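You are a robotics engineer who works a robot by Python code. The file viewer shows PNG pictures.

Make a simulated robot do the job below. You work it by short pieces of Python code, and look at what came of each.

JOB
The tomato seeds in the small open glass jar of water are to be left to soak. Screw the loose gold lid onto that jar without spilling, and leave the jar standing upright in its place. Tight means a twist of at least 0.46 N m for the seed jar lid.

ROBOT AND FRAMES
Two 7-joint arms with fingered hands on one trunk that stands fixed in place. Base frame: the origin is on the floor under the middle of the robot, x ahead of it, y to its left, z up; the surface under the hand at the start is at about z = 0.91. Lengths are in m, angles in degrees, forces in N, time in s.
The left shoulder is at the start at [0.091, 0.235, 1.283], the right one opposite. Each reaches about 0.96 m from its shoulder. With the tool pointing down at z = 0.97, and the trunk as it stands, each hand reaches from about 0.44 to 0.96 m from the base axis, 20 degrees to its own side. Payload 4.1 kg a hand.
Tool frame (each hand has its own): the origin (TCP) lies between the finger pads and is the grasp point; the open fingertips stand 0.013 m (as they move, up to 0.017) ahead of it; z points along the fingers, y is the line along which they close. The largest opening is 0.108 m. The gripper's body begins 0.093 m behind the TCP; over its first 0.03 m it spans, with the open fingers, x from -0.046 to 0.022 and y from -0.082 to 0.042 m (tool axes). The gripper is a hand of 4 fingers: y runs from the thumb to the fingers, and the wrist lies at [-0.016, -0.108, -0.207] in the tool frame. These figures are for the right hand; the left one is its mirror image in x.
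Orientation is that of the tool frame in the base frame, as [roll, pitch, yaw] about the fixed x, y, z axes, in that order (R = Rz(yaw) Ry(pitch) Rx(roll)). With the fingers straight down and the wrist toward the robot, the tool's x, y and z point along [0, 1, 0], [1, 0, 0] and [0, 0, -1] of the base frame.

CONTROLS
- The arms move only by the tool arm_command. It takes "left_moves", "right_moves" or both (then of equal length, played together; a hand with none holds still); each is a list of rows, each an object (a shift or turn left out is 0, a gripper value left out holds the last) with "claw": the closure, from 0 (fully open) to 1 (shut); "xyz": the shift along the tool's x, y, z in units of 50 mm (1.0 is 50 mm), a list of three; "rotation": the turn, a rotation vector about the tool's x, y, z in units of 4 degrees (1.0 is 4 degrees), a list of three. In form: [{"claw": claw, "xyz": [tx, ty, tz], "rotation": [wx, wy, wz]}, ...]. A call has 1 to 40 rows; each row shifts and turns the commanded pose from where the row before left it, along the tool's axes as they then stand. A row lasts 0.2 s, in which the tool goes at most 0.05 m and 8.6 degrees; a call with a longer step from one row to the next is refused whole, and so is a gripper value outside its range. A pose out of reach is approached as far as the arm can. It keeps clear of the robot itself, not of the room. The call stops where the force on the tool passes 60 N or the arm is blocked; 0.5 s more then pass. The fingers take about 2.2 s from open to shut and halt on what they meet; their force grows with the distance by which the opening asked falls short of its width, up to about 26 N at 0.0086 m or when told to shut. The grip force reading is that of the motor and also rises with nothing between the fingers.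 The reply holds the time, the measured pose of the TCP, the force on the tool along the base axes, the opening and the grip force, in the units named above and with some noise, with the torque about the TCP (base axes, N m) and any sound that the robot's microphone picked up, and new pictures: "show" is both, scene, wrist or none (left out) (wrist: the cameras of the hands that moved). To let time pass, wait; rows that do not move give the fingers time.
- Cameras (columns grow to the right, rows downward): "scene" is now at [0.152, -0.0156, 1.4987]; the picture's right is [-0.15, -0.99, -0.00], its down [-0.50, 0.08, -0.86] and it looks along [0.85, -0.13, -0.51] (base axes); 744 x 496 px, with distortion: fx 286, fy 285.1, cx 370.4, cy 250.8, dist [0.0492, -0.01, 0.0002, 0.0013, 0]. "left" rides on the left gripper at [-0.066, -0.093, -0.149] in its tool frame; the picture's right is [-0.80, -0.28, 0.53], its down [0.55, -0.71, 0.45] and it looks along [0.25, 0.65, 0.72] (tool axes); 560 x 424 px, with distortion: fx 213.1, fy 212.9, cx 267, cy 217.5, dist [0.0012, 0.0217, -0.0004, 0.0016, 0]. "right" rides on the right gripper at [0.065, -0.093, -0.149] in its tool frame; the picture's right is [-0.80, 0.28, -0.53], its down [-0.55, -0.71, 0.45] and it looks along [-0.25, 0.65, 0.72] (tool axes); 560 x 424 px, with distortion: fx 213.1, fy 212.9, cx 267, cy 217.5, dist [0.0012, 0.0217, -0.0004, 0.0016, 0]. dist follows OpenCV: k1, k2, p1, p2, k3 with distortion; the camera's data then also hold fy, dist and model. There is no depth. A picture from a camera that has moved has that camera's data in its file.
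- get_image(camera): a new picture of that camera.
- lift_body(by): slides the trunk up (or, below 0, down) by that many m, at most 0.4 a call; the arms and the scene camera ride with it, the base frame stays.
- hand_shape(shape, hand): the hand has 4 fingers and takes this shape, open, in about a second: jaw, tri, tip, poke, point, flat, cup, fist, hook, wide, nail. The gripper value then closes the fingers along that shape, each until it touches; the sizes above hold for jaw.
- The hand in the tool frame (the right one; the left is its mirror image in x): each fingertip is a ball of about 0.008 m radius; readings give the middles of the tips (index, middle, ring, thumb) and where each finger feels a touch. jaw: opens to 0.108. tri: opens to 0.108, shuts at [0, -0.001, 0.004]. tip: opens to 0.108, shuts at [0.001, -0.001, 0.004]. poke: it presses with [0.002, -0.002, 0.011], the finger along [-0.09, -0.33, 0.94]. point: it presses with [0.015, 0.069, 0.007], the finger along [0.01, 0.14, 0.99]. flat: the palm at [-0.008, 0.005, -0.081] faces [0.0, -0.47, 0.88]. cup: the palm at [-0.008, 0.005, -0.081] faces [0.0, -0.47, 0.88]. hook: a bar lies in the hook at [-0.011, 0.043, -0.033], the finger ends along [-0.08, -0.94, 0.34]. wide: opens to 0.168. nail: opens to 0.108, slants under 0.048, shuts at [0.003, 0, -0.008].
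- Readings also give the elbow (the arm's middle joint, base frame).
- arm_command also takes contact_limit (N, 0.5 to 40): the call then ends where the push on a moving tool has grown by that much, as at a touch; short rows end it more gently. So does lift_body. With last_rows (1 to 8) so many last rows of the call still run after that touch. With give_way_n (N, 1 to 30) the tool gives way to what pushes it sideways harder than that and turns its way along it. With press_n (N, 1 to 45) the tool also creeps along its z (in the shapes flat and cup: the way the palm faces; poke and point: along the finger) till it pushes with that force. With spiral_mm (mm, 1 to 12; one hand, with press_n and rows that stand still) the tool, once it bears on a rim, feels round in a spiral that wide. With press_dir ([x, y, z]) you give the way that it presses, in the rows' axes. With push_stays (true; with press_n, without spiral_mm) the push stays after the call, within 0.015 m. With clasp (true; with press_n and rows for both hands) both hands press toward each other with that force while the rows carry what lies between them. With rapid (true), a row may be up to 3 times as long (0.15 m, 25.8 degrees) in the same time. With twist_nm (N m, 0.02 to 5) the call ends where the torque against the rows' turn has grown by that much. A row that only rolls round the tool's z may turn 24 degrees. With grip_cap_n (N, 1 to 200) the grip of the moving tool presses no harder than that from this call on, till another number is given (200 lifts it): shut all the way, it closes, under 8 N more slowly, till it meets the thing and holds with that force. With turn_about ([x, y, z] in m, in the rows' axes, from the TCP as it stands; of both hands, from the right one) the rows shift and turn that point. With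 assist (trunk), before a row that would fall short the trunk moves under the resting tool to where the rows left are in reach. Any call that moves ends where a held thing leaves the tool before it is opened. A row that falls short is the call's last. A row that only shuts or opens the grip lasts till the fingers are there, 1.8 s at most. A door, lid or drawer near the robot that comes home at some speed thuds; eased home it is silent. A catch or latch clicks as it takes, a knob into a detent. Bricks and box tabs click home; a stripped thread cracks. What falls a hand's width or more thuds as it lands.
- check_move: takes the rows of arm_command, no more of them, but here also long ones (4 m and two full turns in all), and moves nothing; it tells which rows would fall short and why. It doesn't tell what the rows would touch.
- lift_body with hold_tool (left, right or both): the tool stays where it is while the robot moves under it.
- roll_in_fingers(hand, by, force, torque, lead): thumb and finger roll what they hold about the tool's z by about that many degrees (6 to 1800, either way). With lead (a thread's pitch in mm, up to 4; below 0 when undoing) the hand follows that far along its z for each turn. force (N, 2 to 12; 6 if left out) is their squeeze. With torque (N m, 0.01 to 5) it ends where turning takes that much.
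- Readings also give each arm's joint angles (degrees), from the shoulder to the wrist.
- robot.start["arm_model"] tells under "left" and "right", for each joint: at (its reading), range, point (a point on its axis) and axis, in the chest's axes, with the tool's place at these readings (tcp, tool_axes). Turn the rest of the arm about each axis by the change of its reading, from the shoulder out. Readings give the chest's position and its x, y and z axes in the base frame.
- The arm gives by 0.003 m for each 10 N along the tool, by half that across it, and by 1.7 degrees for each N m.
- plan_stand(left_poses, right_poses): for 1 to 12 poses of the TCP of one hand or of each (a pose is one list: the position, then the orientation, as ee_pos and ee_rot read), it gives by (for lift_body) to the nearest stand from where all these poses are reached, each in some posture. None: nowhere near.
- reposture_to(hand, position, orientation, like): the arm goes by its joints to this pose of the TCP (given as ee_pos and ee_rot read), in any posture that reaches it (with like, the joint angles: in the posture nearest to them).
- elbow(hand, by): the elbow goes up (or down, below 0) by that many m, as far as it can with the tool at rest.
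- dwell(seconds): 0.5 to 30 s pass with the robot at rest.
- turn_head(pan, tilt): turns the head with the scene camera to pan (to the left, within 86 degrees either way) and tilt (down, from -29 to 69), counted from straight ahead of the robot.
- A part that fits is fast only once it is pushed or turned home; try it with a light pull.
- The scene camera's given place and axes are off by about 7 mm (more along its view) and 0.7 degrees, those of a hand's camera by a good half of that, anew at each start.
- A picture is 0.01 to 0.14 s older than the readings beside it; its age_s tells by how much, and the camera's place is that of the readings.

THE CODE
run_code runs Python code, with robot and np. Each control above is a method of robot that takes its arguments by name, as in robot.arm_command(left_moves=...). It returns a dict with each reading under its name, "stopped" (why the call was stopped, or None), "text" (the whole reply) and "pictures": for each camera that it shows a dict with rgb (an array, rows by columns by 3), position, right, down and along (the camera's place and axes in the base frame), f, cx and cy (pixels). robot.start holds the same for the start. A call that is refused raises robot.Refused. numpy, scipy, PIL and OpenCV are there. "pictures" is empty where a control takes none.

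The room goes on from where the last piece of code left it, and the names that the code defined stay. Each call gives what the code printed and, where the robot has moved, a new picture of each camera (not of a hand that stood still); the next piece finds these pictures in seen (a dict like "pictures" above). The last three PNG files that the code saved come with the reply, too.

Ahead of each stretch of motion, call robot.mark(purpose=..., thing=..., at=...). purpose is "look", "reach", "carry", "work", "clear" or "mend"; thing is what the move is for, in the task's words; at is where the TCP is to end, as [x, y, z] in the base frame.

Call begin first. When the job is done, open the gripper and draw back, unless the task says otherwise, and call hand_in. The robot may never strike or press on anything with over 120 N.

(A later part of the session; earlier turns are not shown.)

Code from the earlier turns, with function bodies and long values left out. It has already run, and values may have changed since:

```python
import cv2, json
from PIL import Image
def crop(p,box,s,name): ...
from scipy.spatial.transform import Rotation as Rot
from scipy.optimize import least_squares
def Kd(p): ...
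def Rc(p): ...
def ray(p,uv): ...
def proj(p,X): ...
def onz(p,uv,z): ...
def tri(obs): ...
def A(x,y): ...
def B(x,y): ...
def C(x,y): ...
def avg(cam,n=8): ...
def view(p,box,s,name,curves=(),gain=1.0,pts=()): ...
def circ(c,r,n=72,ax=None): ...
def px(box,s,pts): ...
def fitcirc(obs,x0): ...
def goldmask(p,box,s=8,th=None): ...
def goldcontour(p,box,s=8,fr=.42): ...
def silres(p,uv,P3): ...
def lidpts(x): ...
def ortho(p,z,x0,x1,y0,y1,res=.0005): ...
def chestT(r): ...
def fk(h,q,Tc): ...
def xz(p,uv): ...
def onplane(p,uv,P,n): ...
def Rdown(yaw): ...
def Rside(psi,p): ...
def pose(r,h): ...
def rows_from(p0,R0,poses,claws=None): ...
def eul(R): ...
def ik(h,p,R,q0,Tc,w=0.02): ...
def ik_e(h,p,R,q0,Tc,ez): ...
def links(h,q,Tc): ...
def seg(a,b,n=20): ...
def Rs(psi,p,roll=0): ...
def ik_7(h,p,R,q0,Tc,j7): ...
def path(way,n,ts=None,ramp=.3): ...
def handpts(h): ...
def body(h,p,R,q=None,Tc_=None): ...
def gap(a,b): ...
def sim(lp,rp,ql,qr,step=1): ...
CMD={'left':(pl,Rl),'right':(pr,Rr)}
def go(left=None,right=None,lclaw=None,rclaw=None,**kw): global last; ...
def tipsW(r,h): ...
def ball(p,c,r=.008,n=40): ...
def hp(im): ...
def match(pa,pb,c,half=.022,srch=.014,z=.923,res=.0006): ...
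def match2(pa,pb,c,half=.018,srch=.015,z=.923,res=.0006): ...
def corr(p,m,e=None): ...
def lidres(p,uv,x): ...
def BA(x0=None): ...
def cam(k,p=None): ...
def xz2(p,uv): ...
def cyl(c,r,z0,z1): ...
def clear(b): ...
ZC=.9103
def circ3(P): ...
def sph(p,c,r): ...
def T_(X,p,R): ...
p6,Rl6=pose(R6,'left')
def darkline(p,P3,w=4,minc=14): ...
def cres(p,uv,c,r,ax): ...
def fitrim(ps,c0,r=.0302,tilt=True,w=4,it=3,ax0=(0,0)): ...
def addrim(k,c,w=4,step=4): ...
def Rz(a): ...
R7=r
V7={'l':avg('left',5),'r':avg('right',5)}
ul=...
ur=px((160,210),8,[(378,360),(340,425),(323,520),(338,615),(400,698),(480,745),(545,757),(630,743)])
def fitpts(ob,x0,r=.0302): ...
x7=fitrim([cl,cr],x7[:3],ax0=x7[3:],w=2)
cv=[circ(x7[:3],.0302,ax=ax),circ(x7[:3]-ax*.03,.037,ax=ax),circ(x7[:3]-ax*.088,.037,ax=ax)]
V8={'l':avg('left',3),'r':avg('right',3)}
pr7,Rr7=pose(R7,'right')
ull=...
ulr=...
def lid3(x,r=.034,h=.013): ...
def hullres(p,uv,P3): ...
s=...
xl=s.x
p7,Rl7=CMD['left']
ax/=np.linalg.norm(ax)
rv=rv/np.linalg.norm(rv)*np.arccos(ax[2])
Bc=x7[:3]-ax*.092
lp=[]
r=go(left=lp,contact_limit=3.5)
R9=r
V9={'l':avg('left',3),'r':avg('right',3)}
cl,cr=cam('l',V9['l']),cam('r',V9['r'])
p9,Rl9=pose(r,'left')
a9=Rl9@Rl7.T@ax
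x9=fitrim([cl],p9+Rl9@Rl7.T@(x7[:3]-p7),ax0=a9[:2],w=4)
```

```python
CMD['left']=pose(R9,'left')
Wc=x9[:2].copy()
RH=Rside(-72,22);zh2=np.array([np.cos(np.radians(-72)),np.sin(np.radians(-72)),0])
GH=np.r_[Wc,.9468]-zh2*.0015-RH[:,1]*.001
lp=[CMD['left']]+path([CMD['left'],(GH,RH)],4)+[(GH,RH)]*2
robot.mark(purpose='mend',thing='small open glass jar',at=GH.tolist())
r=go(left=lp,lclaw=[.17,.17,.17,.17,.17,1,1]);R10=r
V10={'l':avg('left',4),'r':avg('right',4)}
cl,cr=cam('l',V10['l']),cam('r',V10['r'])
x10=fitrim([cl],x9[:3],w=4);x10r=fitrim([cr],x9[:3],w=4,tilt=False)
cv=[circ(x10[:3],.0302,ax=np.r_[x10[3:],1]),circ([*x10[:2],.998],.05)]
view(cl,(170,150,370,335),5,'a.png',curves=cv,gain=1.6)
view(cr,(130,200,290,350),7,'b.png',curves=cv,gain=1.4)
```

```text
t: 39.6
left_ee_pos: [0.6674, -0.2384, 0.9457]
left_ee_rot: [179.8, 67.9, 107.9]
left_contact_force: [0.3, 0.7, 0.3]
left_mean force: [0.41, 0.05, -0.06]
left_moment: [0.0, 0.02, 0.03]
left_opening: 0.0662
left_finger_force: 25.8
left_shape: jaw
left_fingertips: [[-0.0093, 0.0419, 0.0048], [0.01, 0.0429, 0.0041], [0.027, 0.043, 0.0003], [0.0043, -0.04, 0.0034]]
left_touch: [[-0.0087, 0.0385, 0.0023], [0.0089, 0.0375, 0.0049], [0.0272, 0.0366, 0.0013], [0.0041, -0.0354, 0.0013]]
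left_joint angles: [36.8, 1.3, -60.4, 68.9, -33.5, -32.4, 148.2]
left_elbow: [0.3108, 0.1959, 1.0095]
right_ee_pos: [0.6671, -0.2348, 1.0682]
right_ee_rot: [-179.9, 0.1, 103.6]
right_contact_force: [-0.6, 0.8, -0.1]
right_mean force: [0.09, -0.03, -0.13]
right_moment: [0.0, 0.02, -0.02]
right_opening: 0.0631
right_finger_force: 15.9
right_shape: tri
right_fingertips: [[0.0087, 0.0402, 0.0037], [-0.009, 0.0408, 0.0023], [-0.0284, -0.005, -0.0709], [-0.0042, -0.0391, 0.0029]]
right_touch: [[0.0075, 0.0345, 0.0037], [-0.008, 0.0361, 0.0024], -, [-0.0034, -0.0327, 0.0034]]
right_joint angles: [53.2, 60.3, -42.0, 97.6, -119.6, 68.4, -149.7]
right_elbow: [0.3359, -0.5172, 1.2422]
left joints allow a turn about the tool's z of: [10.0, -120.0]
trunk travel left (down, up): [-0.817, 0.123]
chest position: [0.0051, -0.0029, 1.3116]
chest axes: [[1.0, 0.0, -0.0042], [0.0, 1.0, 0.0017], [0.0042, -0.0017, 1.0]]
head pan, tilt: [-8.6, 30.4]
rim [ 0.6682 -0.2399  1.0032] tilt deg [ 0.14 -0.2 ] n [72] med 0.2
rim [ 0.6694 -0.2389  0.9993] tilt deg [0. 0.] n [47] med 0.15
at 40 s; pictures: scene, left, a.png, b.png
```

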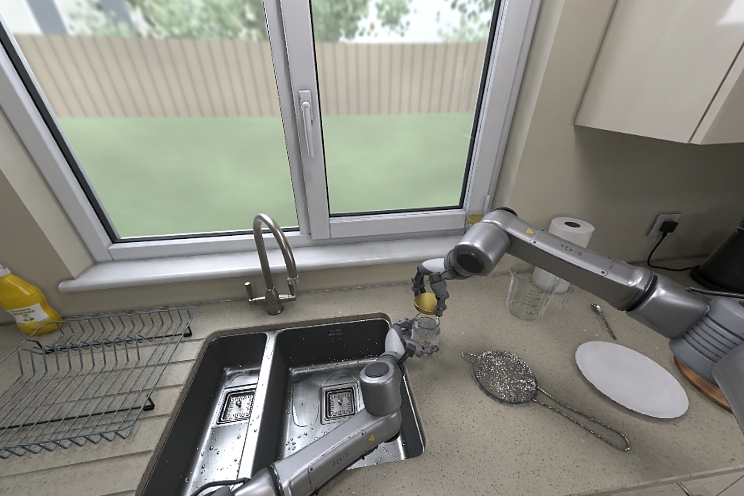

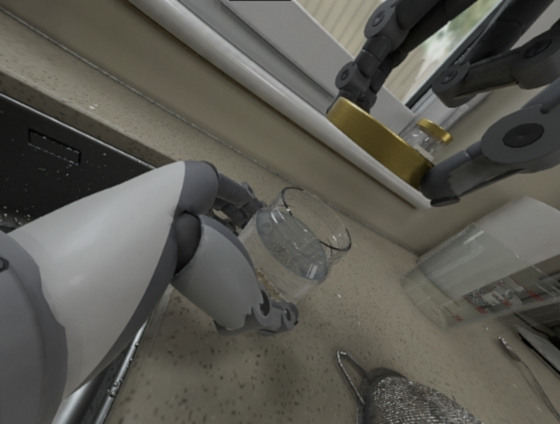

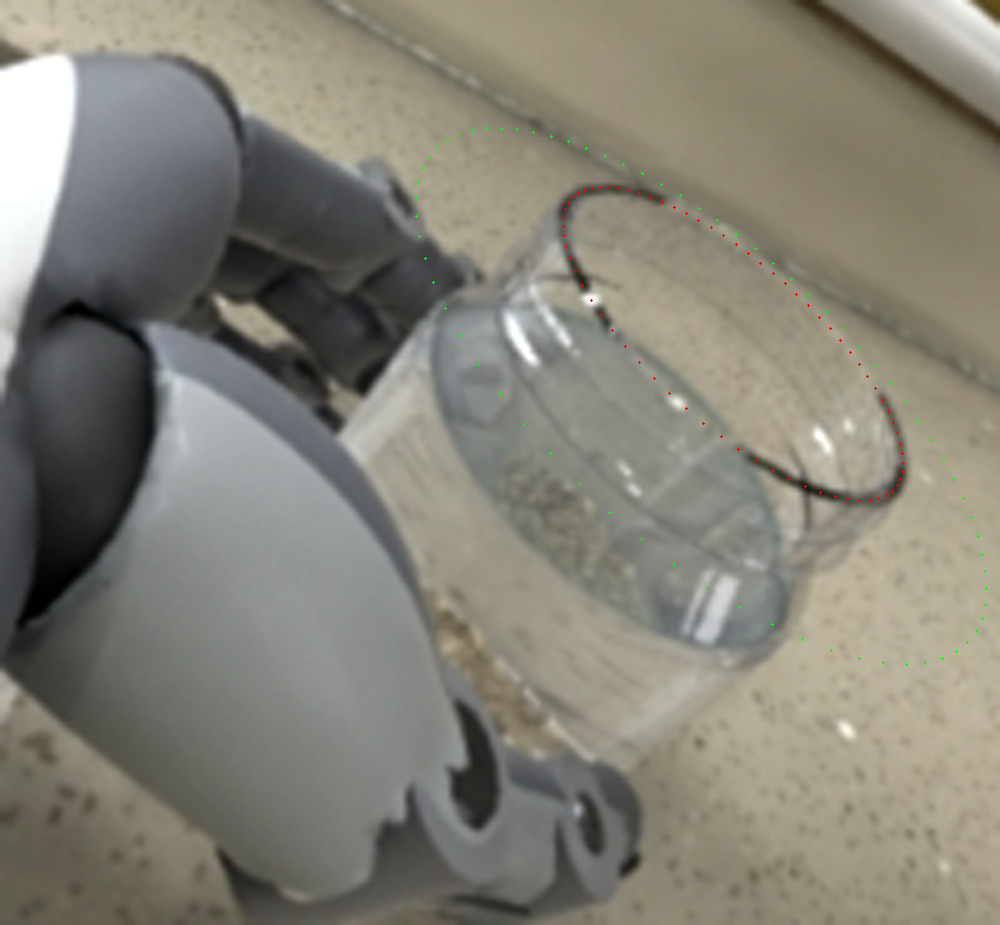

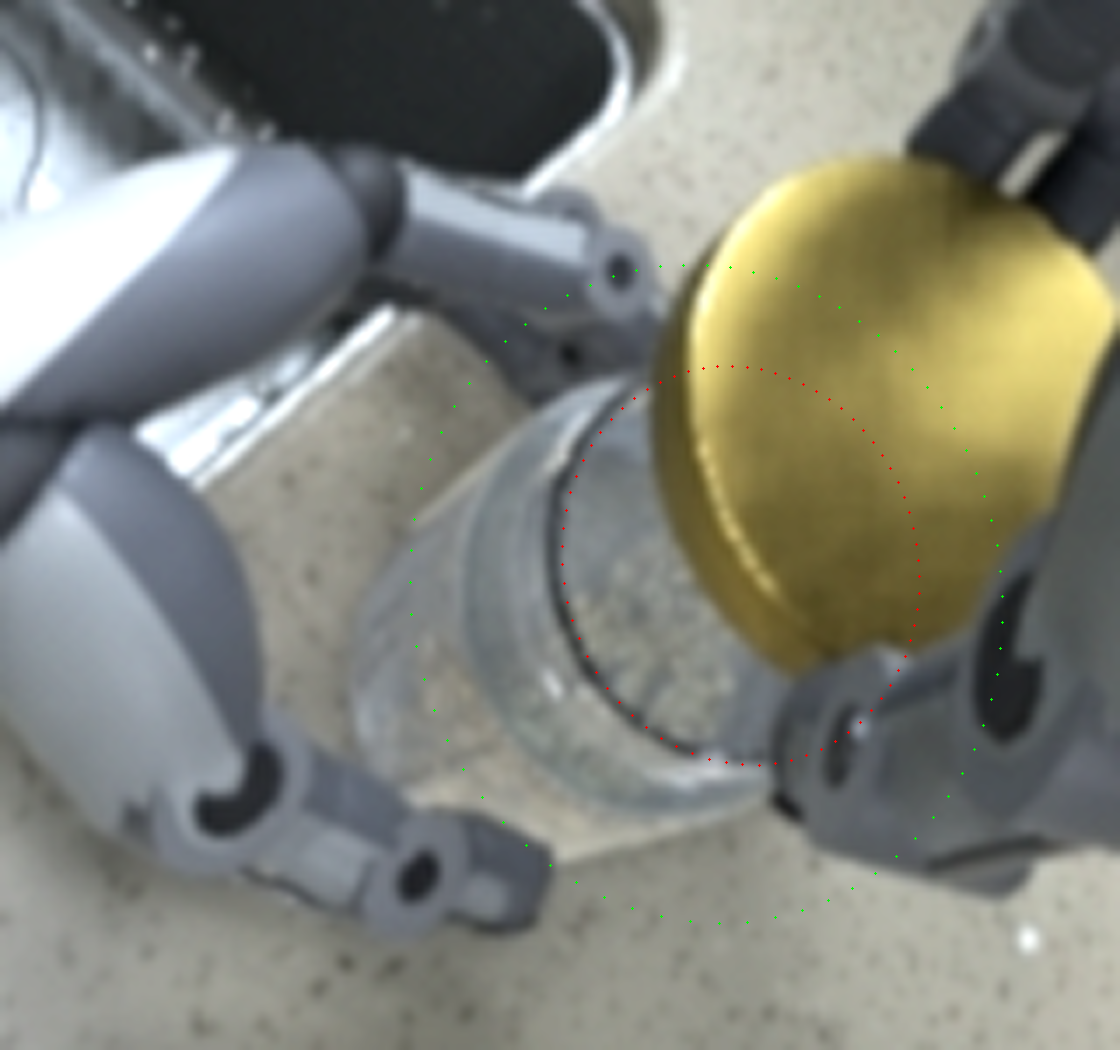

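```python
def goldedge(p,P3,w=5,skip=None):
    """edge points of the gold silhouette near the predicted hull"""
    h=proj(p,P3);h=h[cv2.convexHull(h.astype(np.float32),returnPoints=False)[:,0]]
    h=np.r_[h,h[:1]];d=np.r_[0,np.cumsum(np.linalg.norm(np.diff(h,axis=0),axis=1))];t=np.arange(0,d[-1],3.)
    uv=np.c_[np.interp(t,d,h[:,0]),np.interp(t,d,h[:,1])];tn=np.roll(uv,-1,0)-np.roll(uv,1,0);n=np.c_[tn[:,1],-tn[:,0]];n/=np.linalg.norm(n,axis=1)[:,None];n*=np.sign(((uv-uv.mean(0))*n).sum(1))[:,None]
    im=p['rgb'].astype(np.float32);g=((im[...,0]+im[...,1])/2-im[...,2]);s=np.arange(-w-2,w+2.01,.25);out=[]
    for a,b in zip(uv,n):
        q=(a+s[:,None]*b).astype(np.float32);v=cv2.remap(g,q[None,:,0],q[None,:,1],cv2.INTER_LINEAR)[0]
        c=v[:-12]-v[12:];i=c.argmax()
        if c[i]>12 and 0<i<len(c)-1:
            mid=(v[max(0,i-2)]+v[min(len(v)-1,i+14)])/2;seg_=v[i:i+13];j=np.argmin(abs(seg_-mid));out.append(q[i+j])
    return np.array(out,float)
def lid4(c,r,h,ax=(0,0,1),rb=None):
    ax=np.array(ax,float);ax/=np.linalg.norm(ax);rb=r if rb is None else rb
    return np.r_[circ(c,r-.001,ax=ax),circ(c-ax*.001,r,ax=ax),circ(c-ax*(h-.001),rb,ax=ax),circ(c-ax*h,rb-.0007,ax=ax)]
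pr10,Rr10=pose(R10,'right')
c0=pr10+Rr10@[-.002,.002,.002]
for nm,p in (('l7',cam('l',V7['l'])),('l9',cam('l',V9['l'])),('l10',cl)):
    uv=goldedge(p,lid4(c0,.034,.0115),w=5)
    s=least_squares(lambda x:hullres(p,uv,lid4(x[:3],.034,x[3],[x[4],x[5],1])),np.r_[c0,.012,0,0],x_scale=[.001]*4+[.01]*2,loss='cauchy',f_scale=.4)
    print(nm,s.x[:4],np.degrees(s.x[4:]),len(uv),np.median(abs(s.fun)))
xl=s.x
im=view(cl,(310,80,450,200),8,None,gain=1.4,curves=[lid4(xl[:3],.034,xl[3],[xl[4],xl[5],1])])
for q in (uv-[310,80]+.5)*8: cv2.circle(im,(int(q[0]),int(q[1])),2,(0,255,0),-1)
Image.fromarray(im).save('a.png')
uvr=goldedge(cr,lid4(c0,.034,.0115),w=3)
s=least_squares(lambda x:hullres(cr,uvr,lid4(np.r_[x[:2],c0[2]],x[2],.0115)),np.r_[c0[:2],.034],x_scale=[.001]*3,loss='cauchy',f_scale=.4);print('right cam lid',s.x,T_(np.r_[s.x[:2],c0[2]],pr10,Rr10),np.median(abs(s.fun)))
im=view(cr,(210,205,310,310),9,None,gain=1.4,curves=[lid4(np.r_[s.x[:2],c0[2]],s.x[2],.0115)])
for q in (uvr-[210,205]+.5)*9: cv2.circle(im,(int(q[0]),int(q[1])),2,(0,255,0),-1)
Image.fromarray(im).save('b.png')
ur=darkline(cr,circ(x10r[:3],.0302,120),2)
s=least_squares(lambda x:cres(cr,ur,np.r_[x,1.0028],.0302,np.array([0,0,1.])),x10[:2],x_scale=.001,loss='cauchy',f_scale=.4);print('right cam rim',s.x,'left cam rim',x10[:3],'c0',c0)
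```

```text
l7 [ 0.6781 -0.2417  1.0645  0.0128] [ 0.7429 -2.1864] 77 0.10596625110776081
l9 [ 0.6686 -0.2378  1.0656  0.012 ] [ 1.3692 -1.9939] 48 0.08479404493167145
l10 [ 0.6752 -0.2392  1.0676  0.0126] [ 0.2825 -0.5842] 84 0.12052716350973486
right cam lid [ 0.6686 -0.2357  0.0352] [-0.0012  0.0012  0.002 ] 0.21350770060699686
right cam rim [ 0.6681 -0.2384] left cam rim [ 0.6682 -0.2399  1.0032] c0 [ 0.6695 -0.2363  1.0662]
at 40 s; pictures: a.png, b.png
```

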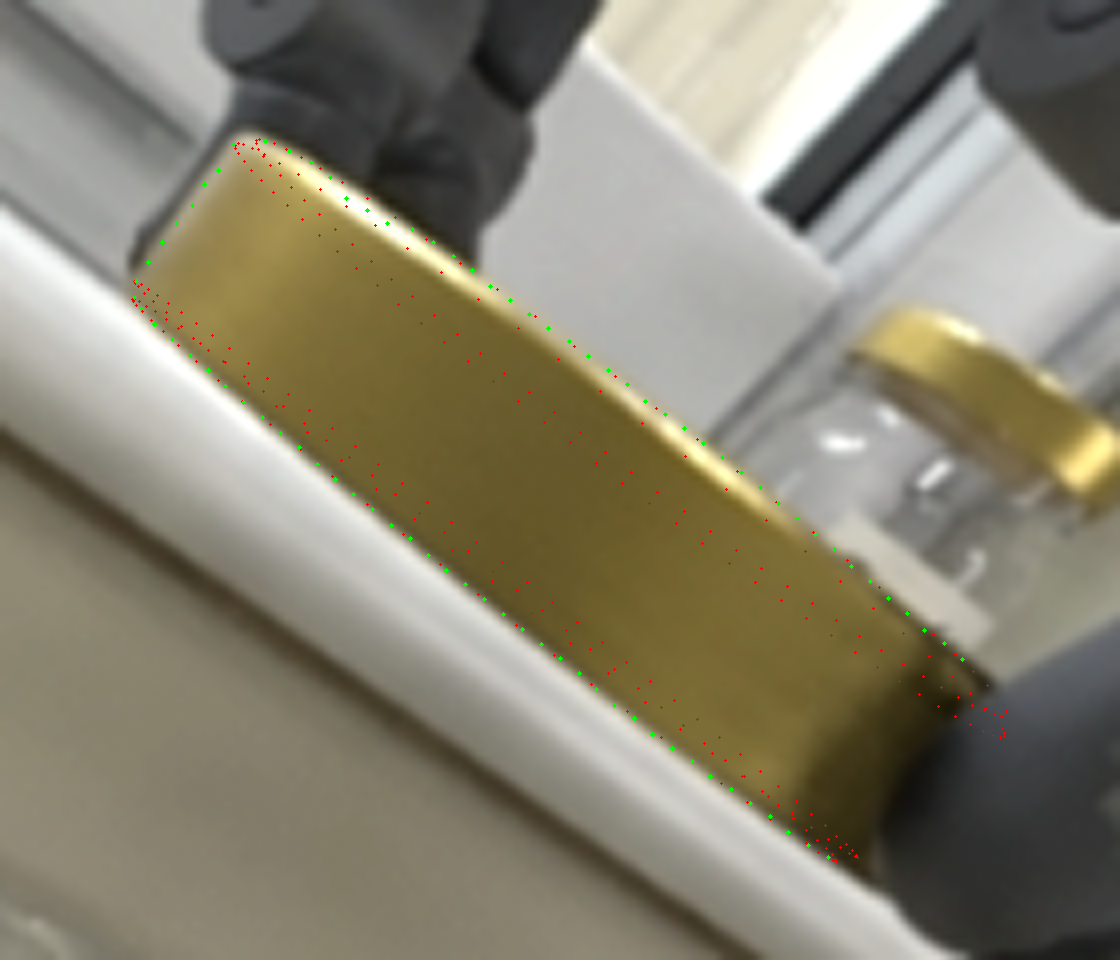

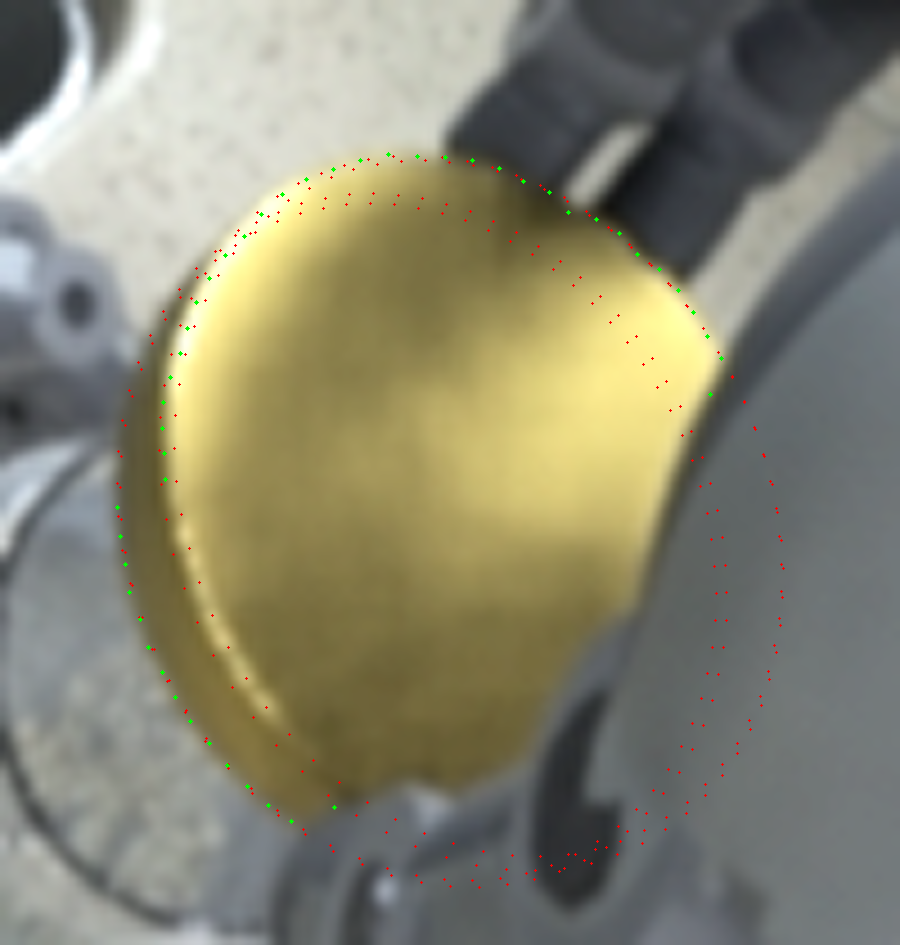

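```python
CMD['right']=pose(R10,'right');prc,Rrc=CMD['right']
tgt=prc+[-.0007,-.003,0];tgt[2]=1.0215
rp=path([CMD['right'],(tgt,Rdown(103.6))],6)
robot.mark(purpose='carry',thing='loose gold lid',at=[tgt[0],tgt[1],1.008])
r=go(right=rp);R11=r
V11={'l':avg('left',5),'r':avg('right',5),'s':avg('scene',5)}
cl,cr,cs=cam('l',V11['l']),cam('r',V11['r']),cam('s',V11['s'])
pr11,Rr11=pose(r,'right')
c0=pr11+Rr11@[-.0014,.0014,.0015]
cv=[circ(x10[:3],.0302),lid4(c0,.035,.012)]
view(cl,(245,150,385,290),8,'a.png',gain=1.7)
view(cl,(245,150,385,290),8,'b.png',gain=1.7,curves=cv)
view(cr,(180,205,310,335),8,'c.png',gain=1.4,curves=cv)
```

```text
t: 41.3
left_ee_pos: [0.6675, -0.2385, 0.9458]
left_ee_rot: [179.5, 67.9, 107.6]
left_contact_force: [0.1, -0.4, 0.1]
left_moment: [0.03, -0.03, 0.02]
left_opening: 0.0621
left_finger_force: 25.9
left_shape: jaw
left_fingertips: [[-0.0092, 0.0422, 0.0043], [0.01, 0.0429, 0.0041], [0.0278, 0.042, 0.0013], [0.0043, -0.04, 0.0034]]
left_touch: [[-0.0078, 0.0383, 0.0026], [0.0089, 0.038, 0.0043], [0.0268, 0.0367, 0.0017], [0.0038, -0.0354, 0.002]]
left_joint angles: [36.8, 1.3, -60.4, 68.9, -33.6, -32.3, 148.3]
left_elbow: [0.3108, 0.1959, 1.0095]
right_ee_pos: [0.6647, -0.2387, 1.0208]
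right_ee_rot: [-179.9, 0.1, 103.6]
right_contact_force: [-0.3, 0.6, 0.8]
right_moment: [0.0, -0.01, -0.01]
right_opening: 0.0631
right_finger_force: 15.9
right_shape: tri
right_fingertips: [[0.0087, 0.0402, 0.0037], [-0.009, 0.0408, 0.0023], [-0.0284, -0.005, -0.0709], [-0.0042, -0.0391, 0.0029]]
right_touch: [[0.0083, 0.0346, 0.0039], [-0.0076, 0.0363, 0.0038], -, [-0.0028, -0.0334, 0.0035]]
right_joint angles: [49.7, 59.1, -43.8, 96.6, -122.7, 64.0, -149.5]
right_elbow: [0.3313, -0.5171, 1.2179]
right joints allow a turn about the tool's z of: [330.0, -10.0]
trunk travel left (down, up): [-0.817, 0.123]
chest position: [0.0051, -0.003, 1.3117]
chest axes: [[1.0, 0.0, -0.0042], [0.0, 1.0, 0.0018], [0.0042, -0.0018, 1.0]]
head pan, tilt: [-8.6, 30.4]
at 41 s; pictures: scene, right, left, a.png, b.png, c.png
```

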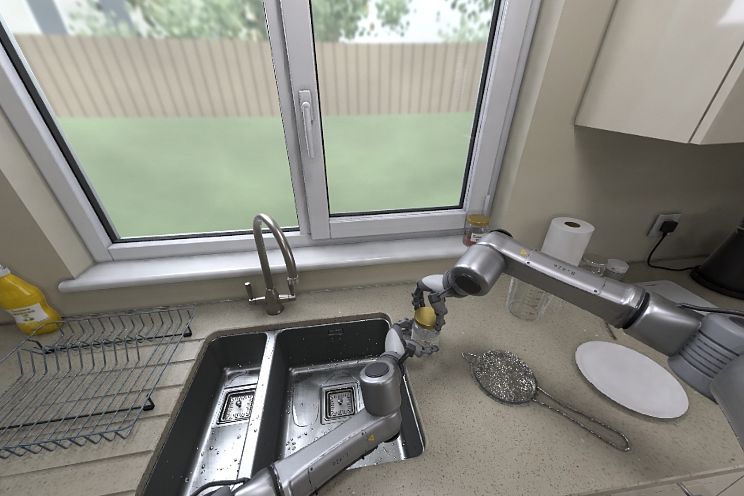

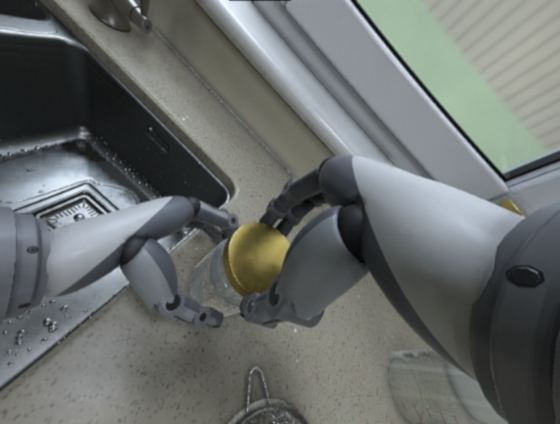

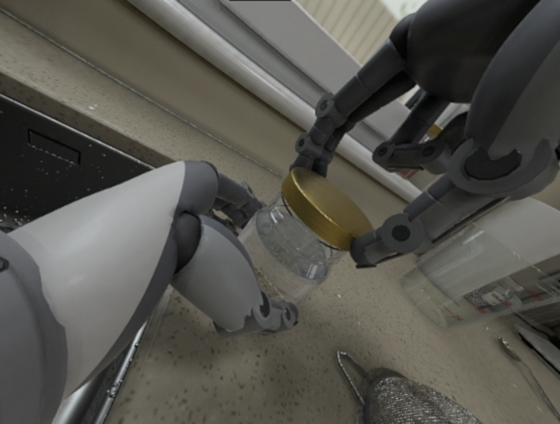

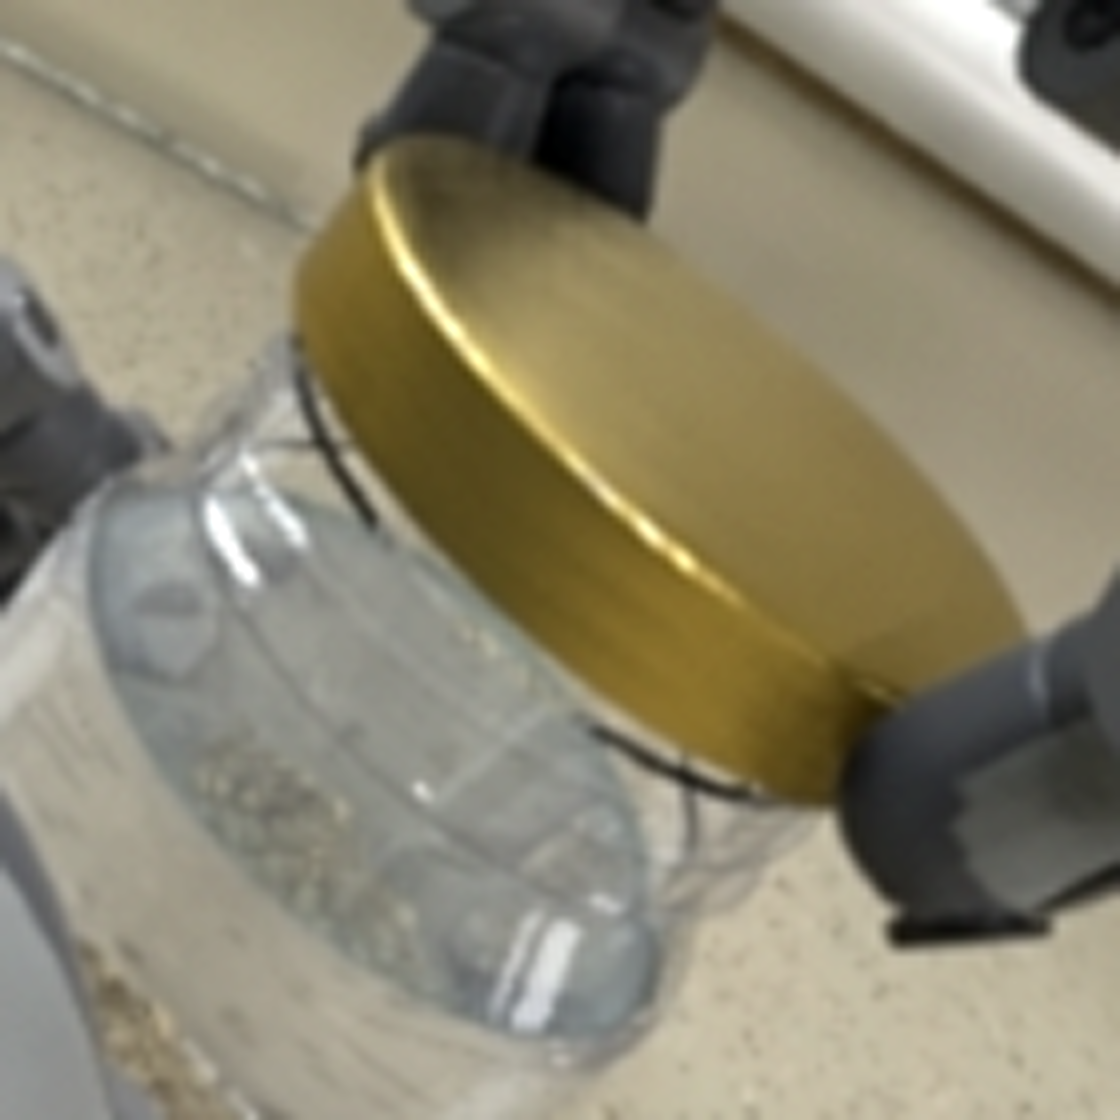

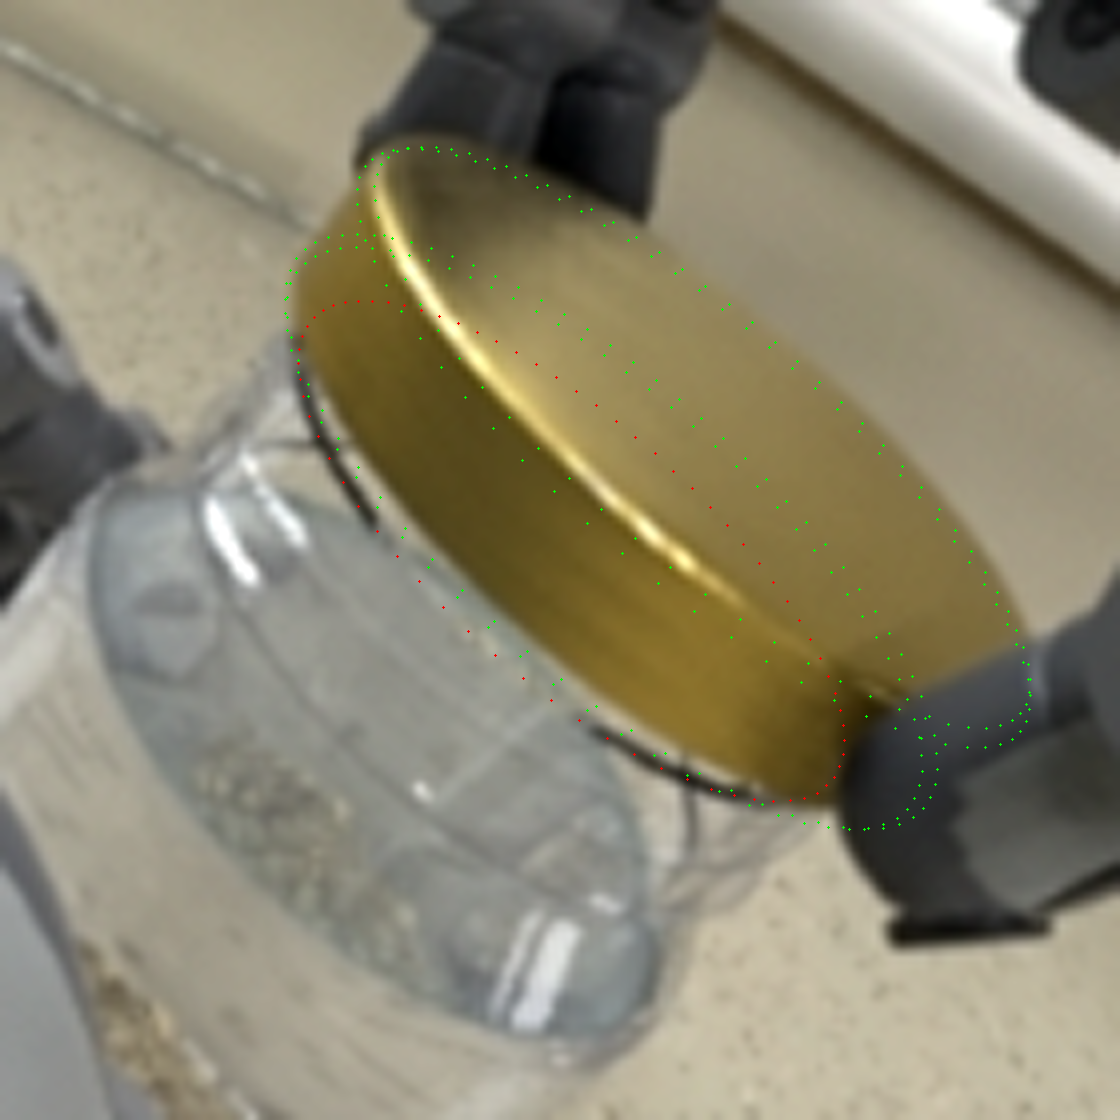

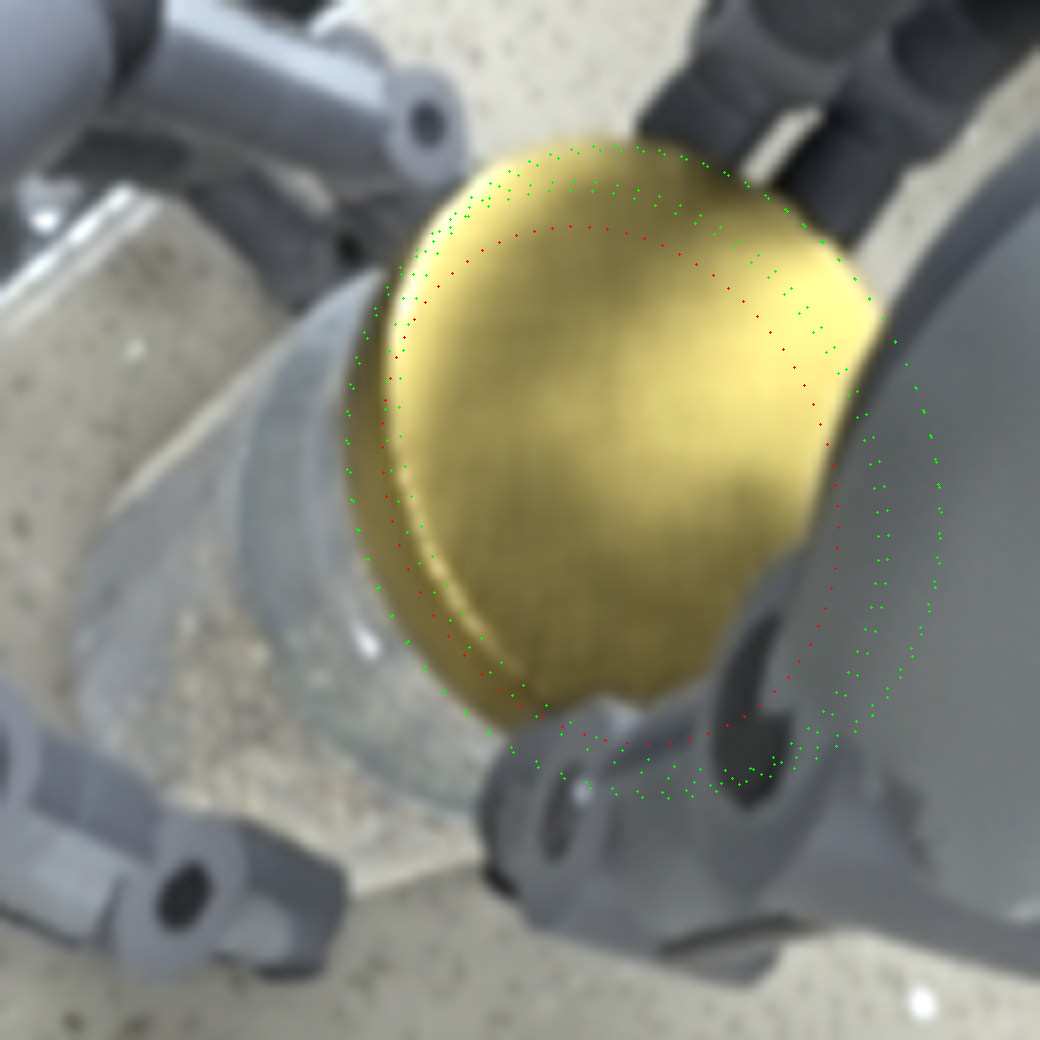

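```python
uv=px((245,150),8,[(430,133),(385,147),(358,185),(325,230),(298,270),(297,320),(320,385),(380,470),(450,560),(530,640),(620,715),(700,762),(780,798),(825,806),(500,153),(580,190),(680,252),(780,332),(880,432),(960,525),(1020,620)])
uvg=goldedge(cl,lid4(c0+[.001,0,.001],.0345,.012),w=3)
for nm,u in(('hand',uv),('auto',uvg)):
  for r_ in (.034,.0345,.035):
    s=least_squares(lambda x:hullres(cl,u,lid4(x[:3],r_,x[3],[x[4],x[5],1])),np.r_[c0,.012,0,0],x_scale=[.001]*4+[.01]*2,loss='cauchy',f_scale=.4)
    print(nm,r_,s.x[:4],'bottom',round(s.x[2]-s.x[3],4),np.degrees(s.x[4:]).round(1),np.median(abs(s.fun)).round(2))
u=darkline(cl,circ(x10[:3],.0302,240),2);print(len(u),np.median(cres(cl,u,x10[:3],.0302,np.array([0,0,1.]))))
print('rim',x10[:3],'c0',c0,'cam',cl['position'])
# right camera: jar body edge
ub=px((180,205),8,[(370,275),(300,325),(220,400),(130,490),(85,560),(75,650),(370,893),(470,862)])
def jarpts(c): return np.r_[circ([*c,ZC+.005],.037),circ([*c,.975],.037)]
s=least_squares(lambda x:hullres(cr,ub,jarpts(x)),x10[:2],x_scale=.001);print('right cam jar',s.x,s.fun.round(1))
ub10=px((130,200),7,[(600,385),(520,430),(415,520),(365,600),(352,690),(570,862),(700,826)])
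s=least_squares(lambda x:hullres(cam('r',V10['r']),ub10,jarpts(x)),x10[:2],x_scale=.001);print('right cam jar before',s.x,s.fun.round(1))
```

```text
hand 0.034 [ 0.6663 -0.2391  1.0211  0.0131] bottom 1.008 [ 0.6 -0.9] 0.13
hand 0.0345 [ 0.6681 -0.2403  1.0205  0.0132] bottom 1.0072 [ 0.6 -0.9] 0.13
hand 0.035 [ 0.6698 -0.2415  1.0199  0.0134] bottom 1.0065 [ 0.6 -0.9] 0.14
auto 0.034 [ 0.6682 -0.2399  1.0204  0.0135] bottom 1.0069 [ 0.8 -1.4] 0.13
auto 0.0345 [ 0.6699 -0.2411  1.0198  0.0137] bottom 1.0061 [ 0.8 -1.3] 0.13
auto 0.035 [ 0.6717 -0.2423  1.0192  0.0138] bottom 1.0054 [ 0.7 -1.3] 0.13
41 0.2503821139175972
rim [ 0.6682 -0.2399  1.0032] c0 [ 0.6664 -0.2397  1.0193] cam [ 0.5471 -0.1582  1.0605]
right cam jar [ 0.6674 -0.2386] [ 0.1 -0.4 -0.3 -0.2  0.6  0.  -0.  -0.4]
right cam jar before [ 0.6678 -0.2383] [-0.2 -0.2  0.4  0.  -0.   0.2 -0.3]
at 41 s; pictures: none, as the robot has not moved
```

```python
CMD['right']=pose(R11,'right');prc,Rrc=CMD['right']
rp=[(prc+[.0008*min(1,(i+1)/2),.0006*min(1,(i+1)/2),-.0015*(i+1)],Rrc) for i in range(12)]
r=go(right=rp,contact_limit=3);R12=r
V12={'l':avg('left',4)};cl=cam('l',V12['l'])
pr12,Rr12=pose(r,'right')
c0=pr12+Rr12@[-.0014,.0014,.0005]+[.001,0,0]
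uvg=goldedge(cl,lid4(c0,.0345,.013),w=4)
s=least_squares(lambda x:hullres(cl,uvg,lid4(x[:3],.0342,.0133,[x[3],x[4],1])),np.r_[c0,0,0],x_scale=[.001]*3+[.01]*2,loss='cauchy',f_scale=.4);print(s.x[:3],np.degrees(s.x[3:]))
view(cl,(245,150,385,290),8,'a.png',gain=1.7,curves=[circ(x10[:3],.0302)])
Tc=chestT(r);Ax=np.r_[.668,-.239,1.008]
ys=np.arange(103.6,-215,-8)
rp=[(Ax-Rdown(y)@[-.0015,.0015,0],Rdown(y)) for y in ys]
ql=np.array(r['left_joint angles']);qr=np.array(r['right_joint angles']);bl_=body('left',*pose(r,'left'),ql)
for i,(p,R) in enumerate(rp):
    qr,e=ik('right',p,R,qr,Tc)
    if i%3==0:
        b=body('right',p,R,qr);print(round(ys[i]),qr.round().astype(int),round(e,1),'gap arm',round(gap(bl_,b[50:]),3),'el',links('right',qr,Tc)['el'].round(2))
print(robot.check_move(right_moves=rows_from(pr12,Rr12,rp))['text'])
```

```text
t: 43.6
left_ee_pos: [0.6674, -0.2382, 0.9457]
left_ee_rot: [179.8, 67.9, 107.8]
left_contact_force: [0.8, 0.9, 0.2]
left_moment: [0.02, 0.02, -0.02]
left_opening: 0.0619
left_finger_force: 26.1
left_shape: jaw
left_fingertips: [[-0.0089, 0.0417, 0.0045], [0.01, 0.0429, 0.0041], [0.0271, 0.0424, 0.0007], [0.0043, -0.04, 0.0034]]
left_touch: [[-0.0085, 0.0381, 0.0015], [0.0096, 0.0384, 0.0057], [0.0261, 0.0366, 0.0012], [0.0043, -0.0343, 0.0014]]
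left_joint angles: [36.8, 1.4, -60.4, 69.0, -33.3, -32.4, 148.2]
left_elbow: [0.313, 0.1967, 1.0071]
right_ee_pos: [0.6674, -0.238, 1.0114]
right_ee_rot: [-179.9, 0.1, 103.6]
right_contact_force: [0.6, -1.2, 0.2]
right_moment: [0.0, 0.01, 0.02]
right_opening: 0.0631
right_finger_force: 16.1
right_shape: tri
right_fingertips: [[0.0087, 0.0402, 0.0037], [-0.009, 0.0408, 0.0023], [-0.0284, -0.005, -0.0709], [-0.0042, -0.0391, 0.0029]]
right_touch: [[0.0077, 0.0347, 0.0036], [-0.0083, 0.0356, 0.0028], -, [-0.0031, -0.0327, 0.0028]]
right_joint angles: [49.2, 58.6, -44.4, 95.9, -123.4, 63.1, -149.6]
right_elbow: [0.3288, -0.5135, 1.2178]
right joints allow a turn about the tool's z of: [330.0, -10.0]
trunk travel left (down, up): [-0.817, 0.123]
chest position: [0.0049, -0.003, 1.3116]
chest axes: [[1.0, 0.0, -0.0041], [0.0, 1.0, 0.0018], [0.0041, -0.0018, 1.0]]
head pan, tilt: [-8.6, 30.4]
stopped in row 9 (right hand): the force on the tool changed by as much as was asked; the commanded pose now lies on the row's line, as far along as the tool got
[ 0.668  -0.2396  1.0108] [ 0.9865 -0.7707]
104 [  49   58  -45   95 -124   62 -150] 0.0 gap arm 0.06 el [ 0.33 -0.52  1.21]
80 [  51   54  -44   99 -138   79 -122] 0.0 gap arm 0.06 el [ 0.35 -0.49  1.2 ]
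56 [  53   48  -44   97 -146   97 -101] 0.0 gap arm 0.062 el [ 0.37 -0.46  1.19]
32 [  56   41  -43   90 -151  112  -85] 0.0 gap arm 0.062 el [ 0.4  -0.42  1.18]
8 [  67   40  -59   77 -135  115  -58] 0.0 gap arm 0.074 el [ 0.43 -0.39  1.24]
-16 [  75   37  -70   62 -118  115  -38] 0.0 gap arm 0.093 el [ 0.45 -0.36  1.27]
-40 [  78   33  -78   48 -103  115  -22] 0.0 gap arm 0.107 el [ 0.46 -0.33  1.28]
-64 [ 79  31 -83  35 -88 115  -8] 0.0 gap arm 0.113 el [ 0.47 -0.31  1.28]
-88 [ 78  30 -81  27 -78 115  10] 0.0 gap arm 0.121 el [ 0.46 -0.31  1.27]
-112 [ 74  34 -75  28 -70 111  32] 0.0 gap arm 0.129 el [ 0.45 -0.34  1.26]
-136 [ 69  40 -69  38 -64 100  56] 0.0 gap arm 0.138 el [ 0.43 -0.39  1.25]
-160 [ 63  48 -64  52 -61  85  80] 0.0 gap arm 0.147 el [ 0.4  -0.44  1.24]
-184 [ 59  55 -61  65 -63  68 104] 0.0 gap arm 0.151 el [ 0.37 -0.48  1.24]
-208 [ 57  61 -63  77 -71  51 133] 0.0 gap arm 0.125 el [ 0.35 -0.51  1.25]
every row is in reach
right fingertips at the last pose, as now bent (base frame): [[0.676, -0.2, 1.003], [0.693, -0.207, 1.004], [0.687, -0.257, 1.078], [0.65, -0.275, 1.004]]
at 44 s; pictures: scene, right, a.png
```

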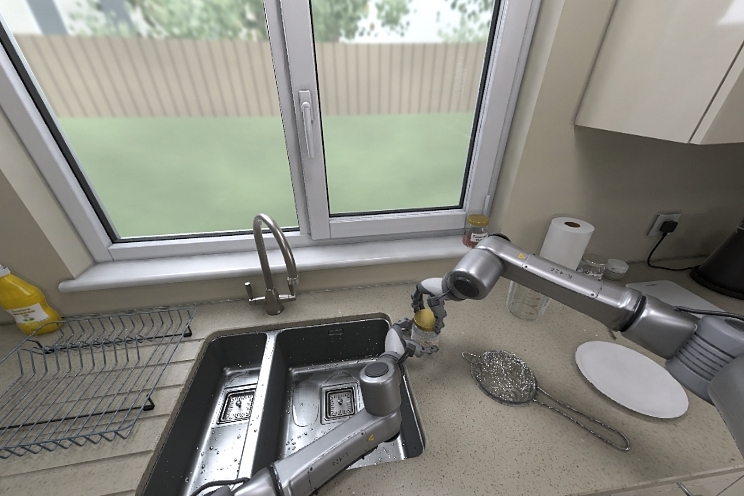

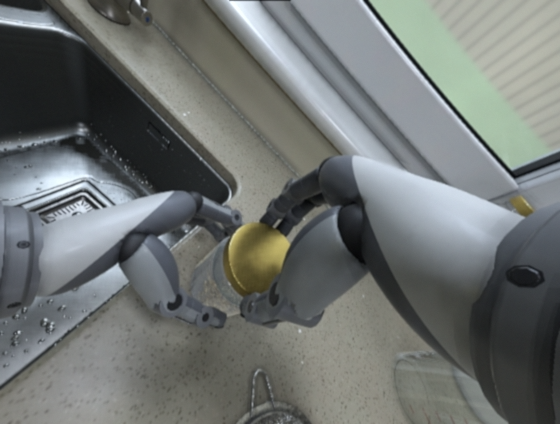

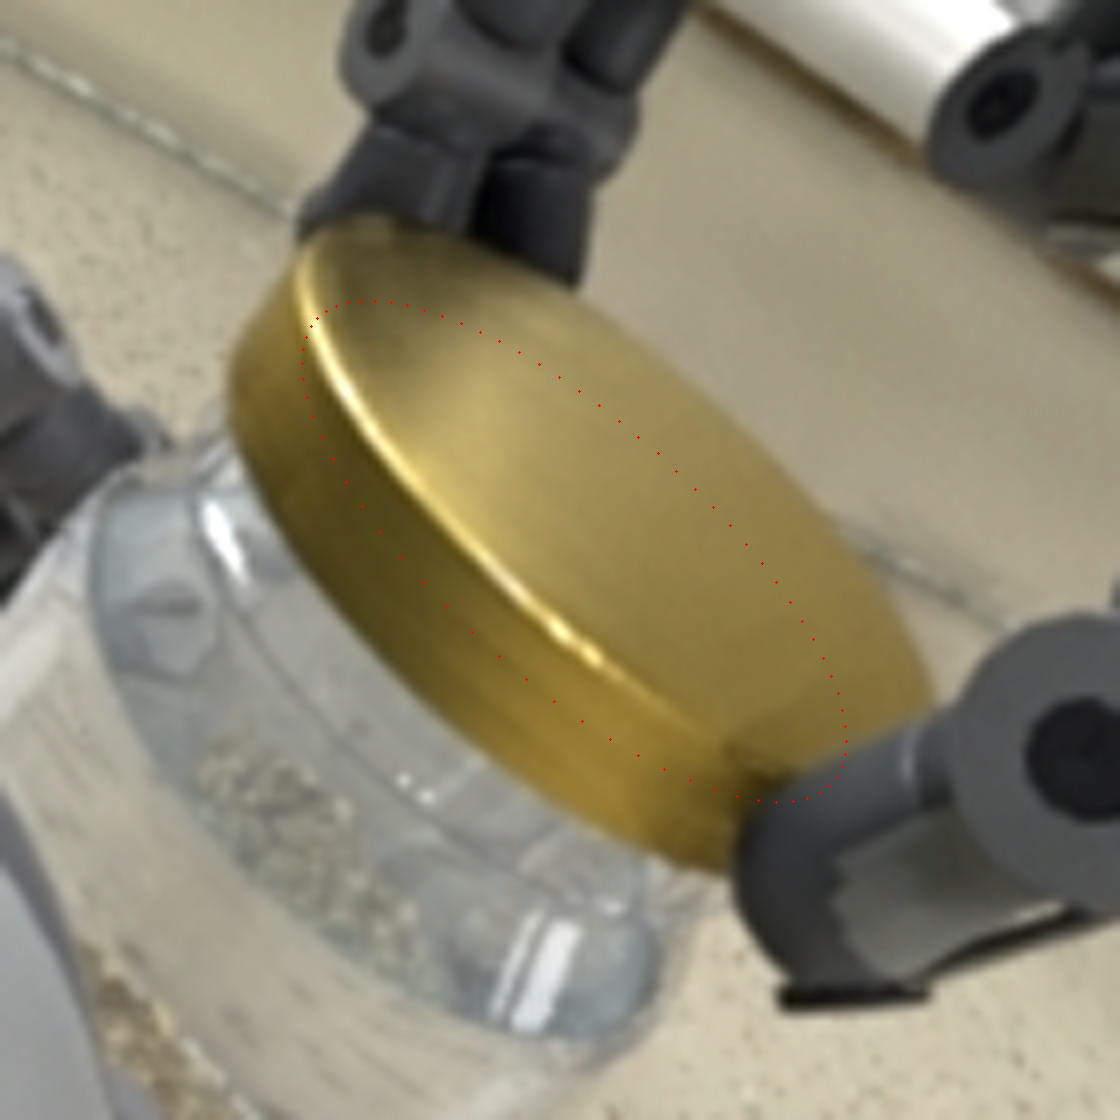

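```python
def brief(r):
    print('t',r['t'],'stop:',r['stopped'])
    for h in('right','left'):
        print(' ',h,r[h+'_ee_pos'],r[h+'_ee_rot'],'F',r[h+'_contact_force'],'M',r[h+'_moment'],'open',r[h+'_opening'],r[h+'_finger_force'])
    print('  joints',r['right_joint angles'],'touch',r.get('right_touch'))
    print('  ',[l for l in r['text'].split('\n') if not l.startswith(('left_','right_','t:','chest','head','trunk'))])
robot.mark(purpose='work',thing='gold lid on the seed jar',at=[.668,-.239,1.008])
rows=[{'rotation':[0,0,a/4]} for a in [3,6]+[8.4]*13]
r=robot.arm_command(right_moves=rows,press_n=4,twist_nm=.3,turn_about=[-.0015,.0015,0]);last=r;brief(r);R13=r
```

```text
t 46.6 stop: stopped in row 12 (right hand): the torque grew by the amount asked; the commanded pose is now the measured one
  right [0.6684, -0.2362, 1.0064] [-179.8, -0.3, 21.2] F [-0.6, -0.6, 2.1] M [-0.02, 0.01, 0.05] open 0.0631 16.1
  left [0.6666, -0.2376, 0.9465] [-179.5, 67.7, 107.9] F [1.1, 0.1, -0.3] M [0.02, 0.01, -0.1] open 0.0618 25.8
  joints [60.2, 40.9, -48.9, 86.7, -145.2, 114.9, -72.3] touch [[0.0082, 0.0354, 0.0042], [-0.0075, 0.0356, 0.0028], None, [-0.0033, -0.0328, 0.0029]]
   ["right joints allow a turn about the tool's z of: [250.0, -100.0]", 'stopped in row 12 (right hand): the torque grew by the amount asked; the commanded pose is now the measured one']
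at 47 s; pictures: scene, right
```

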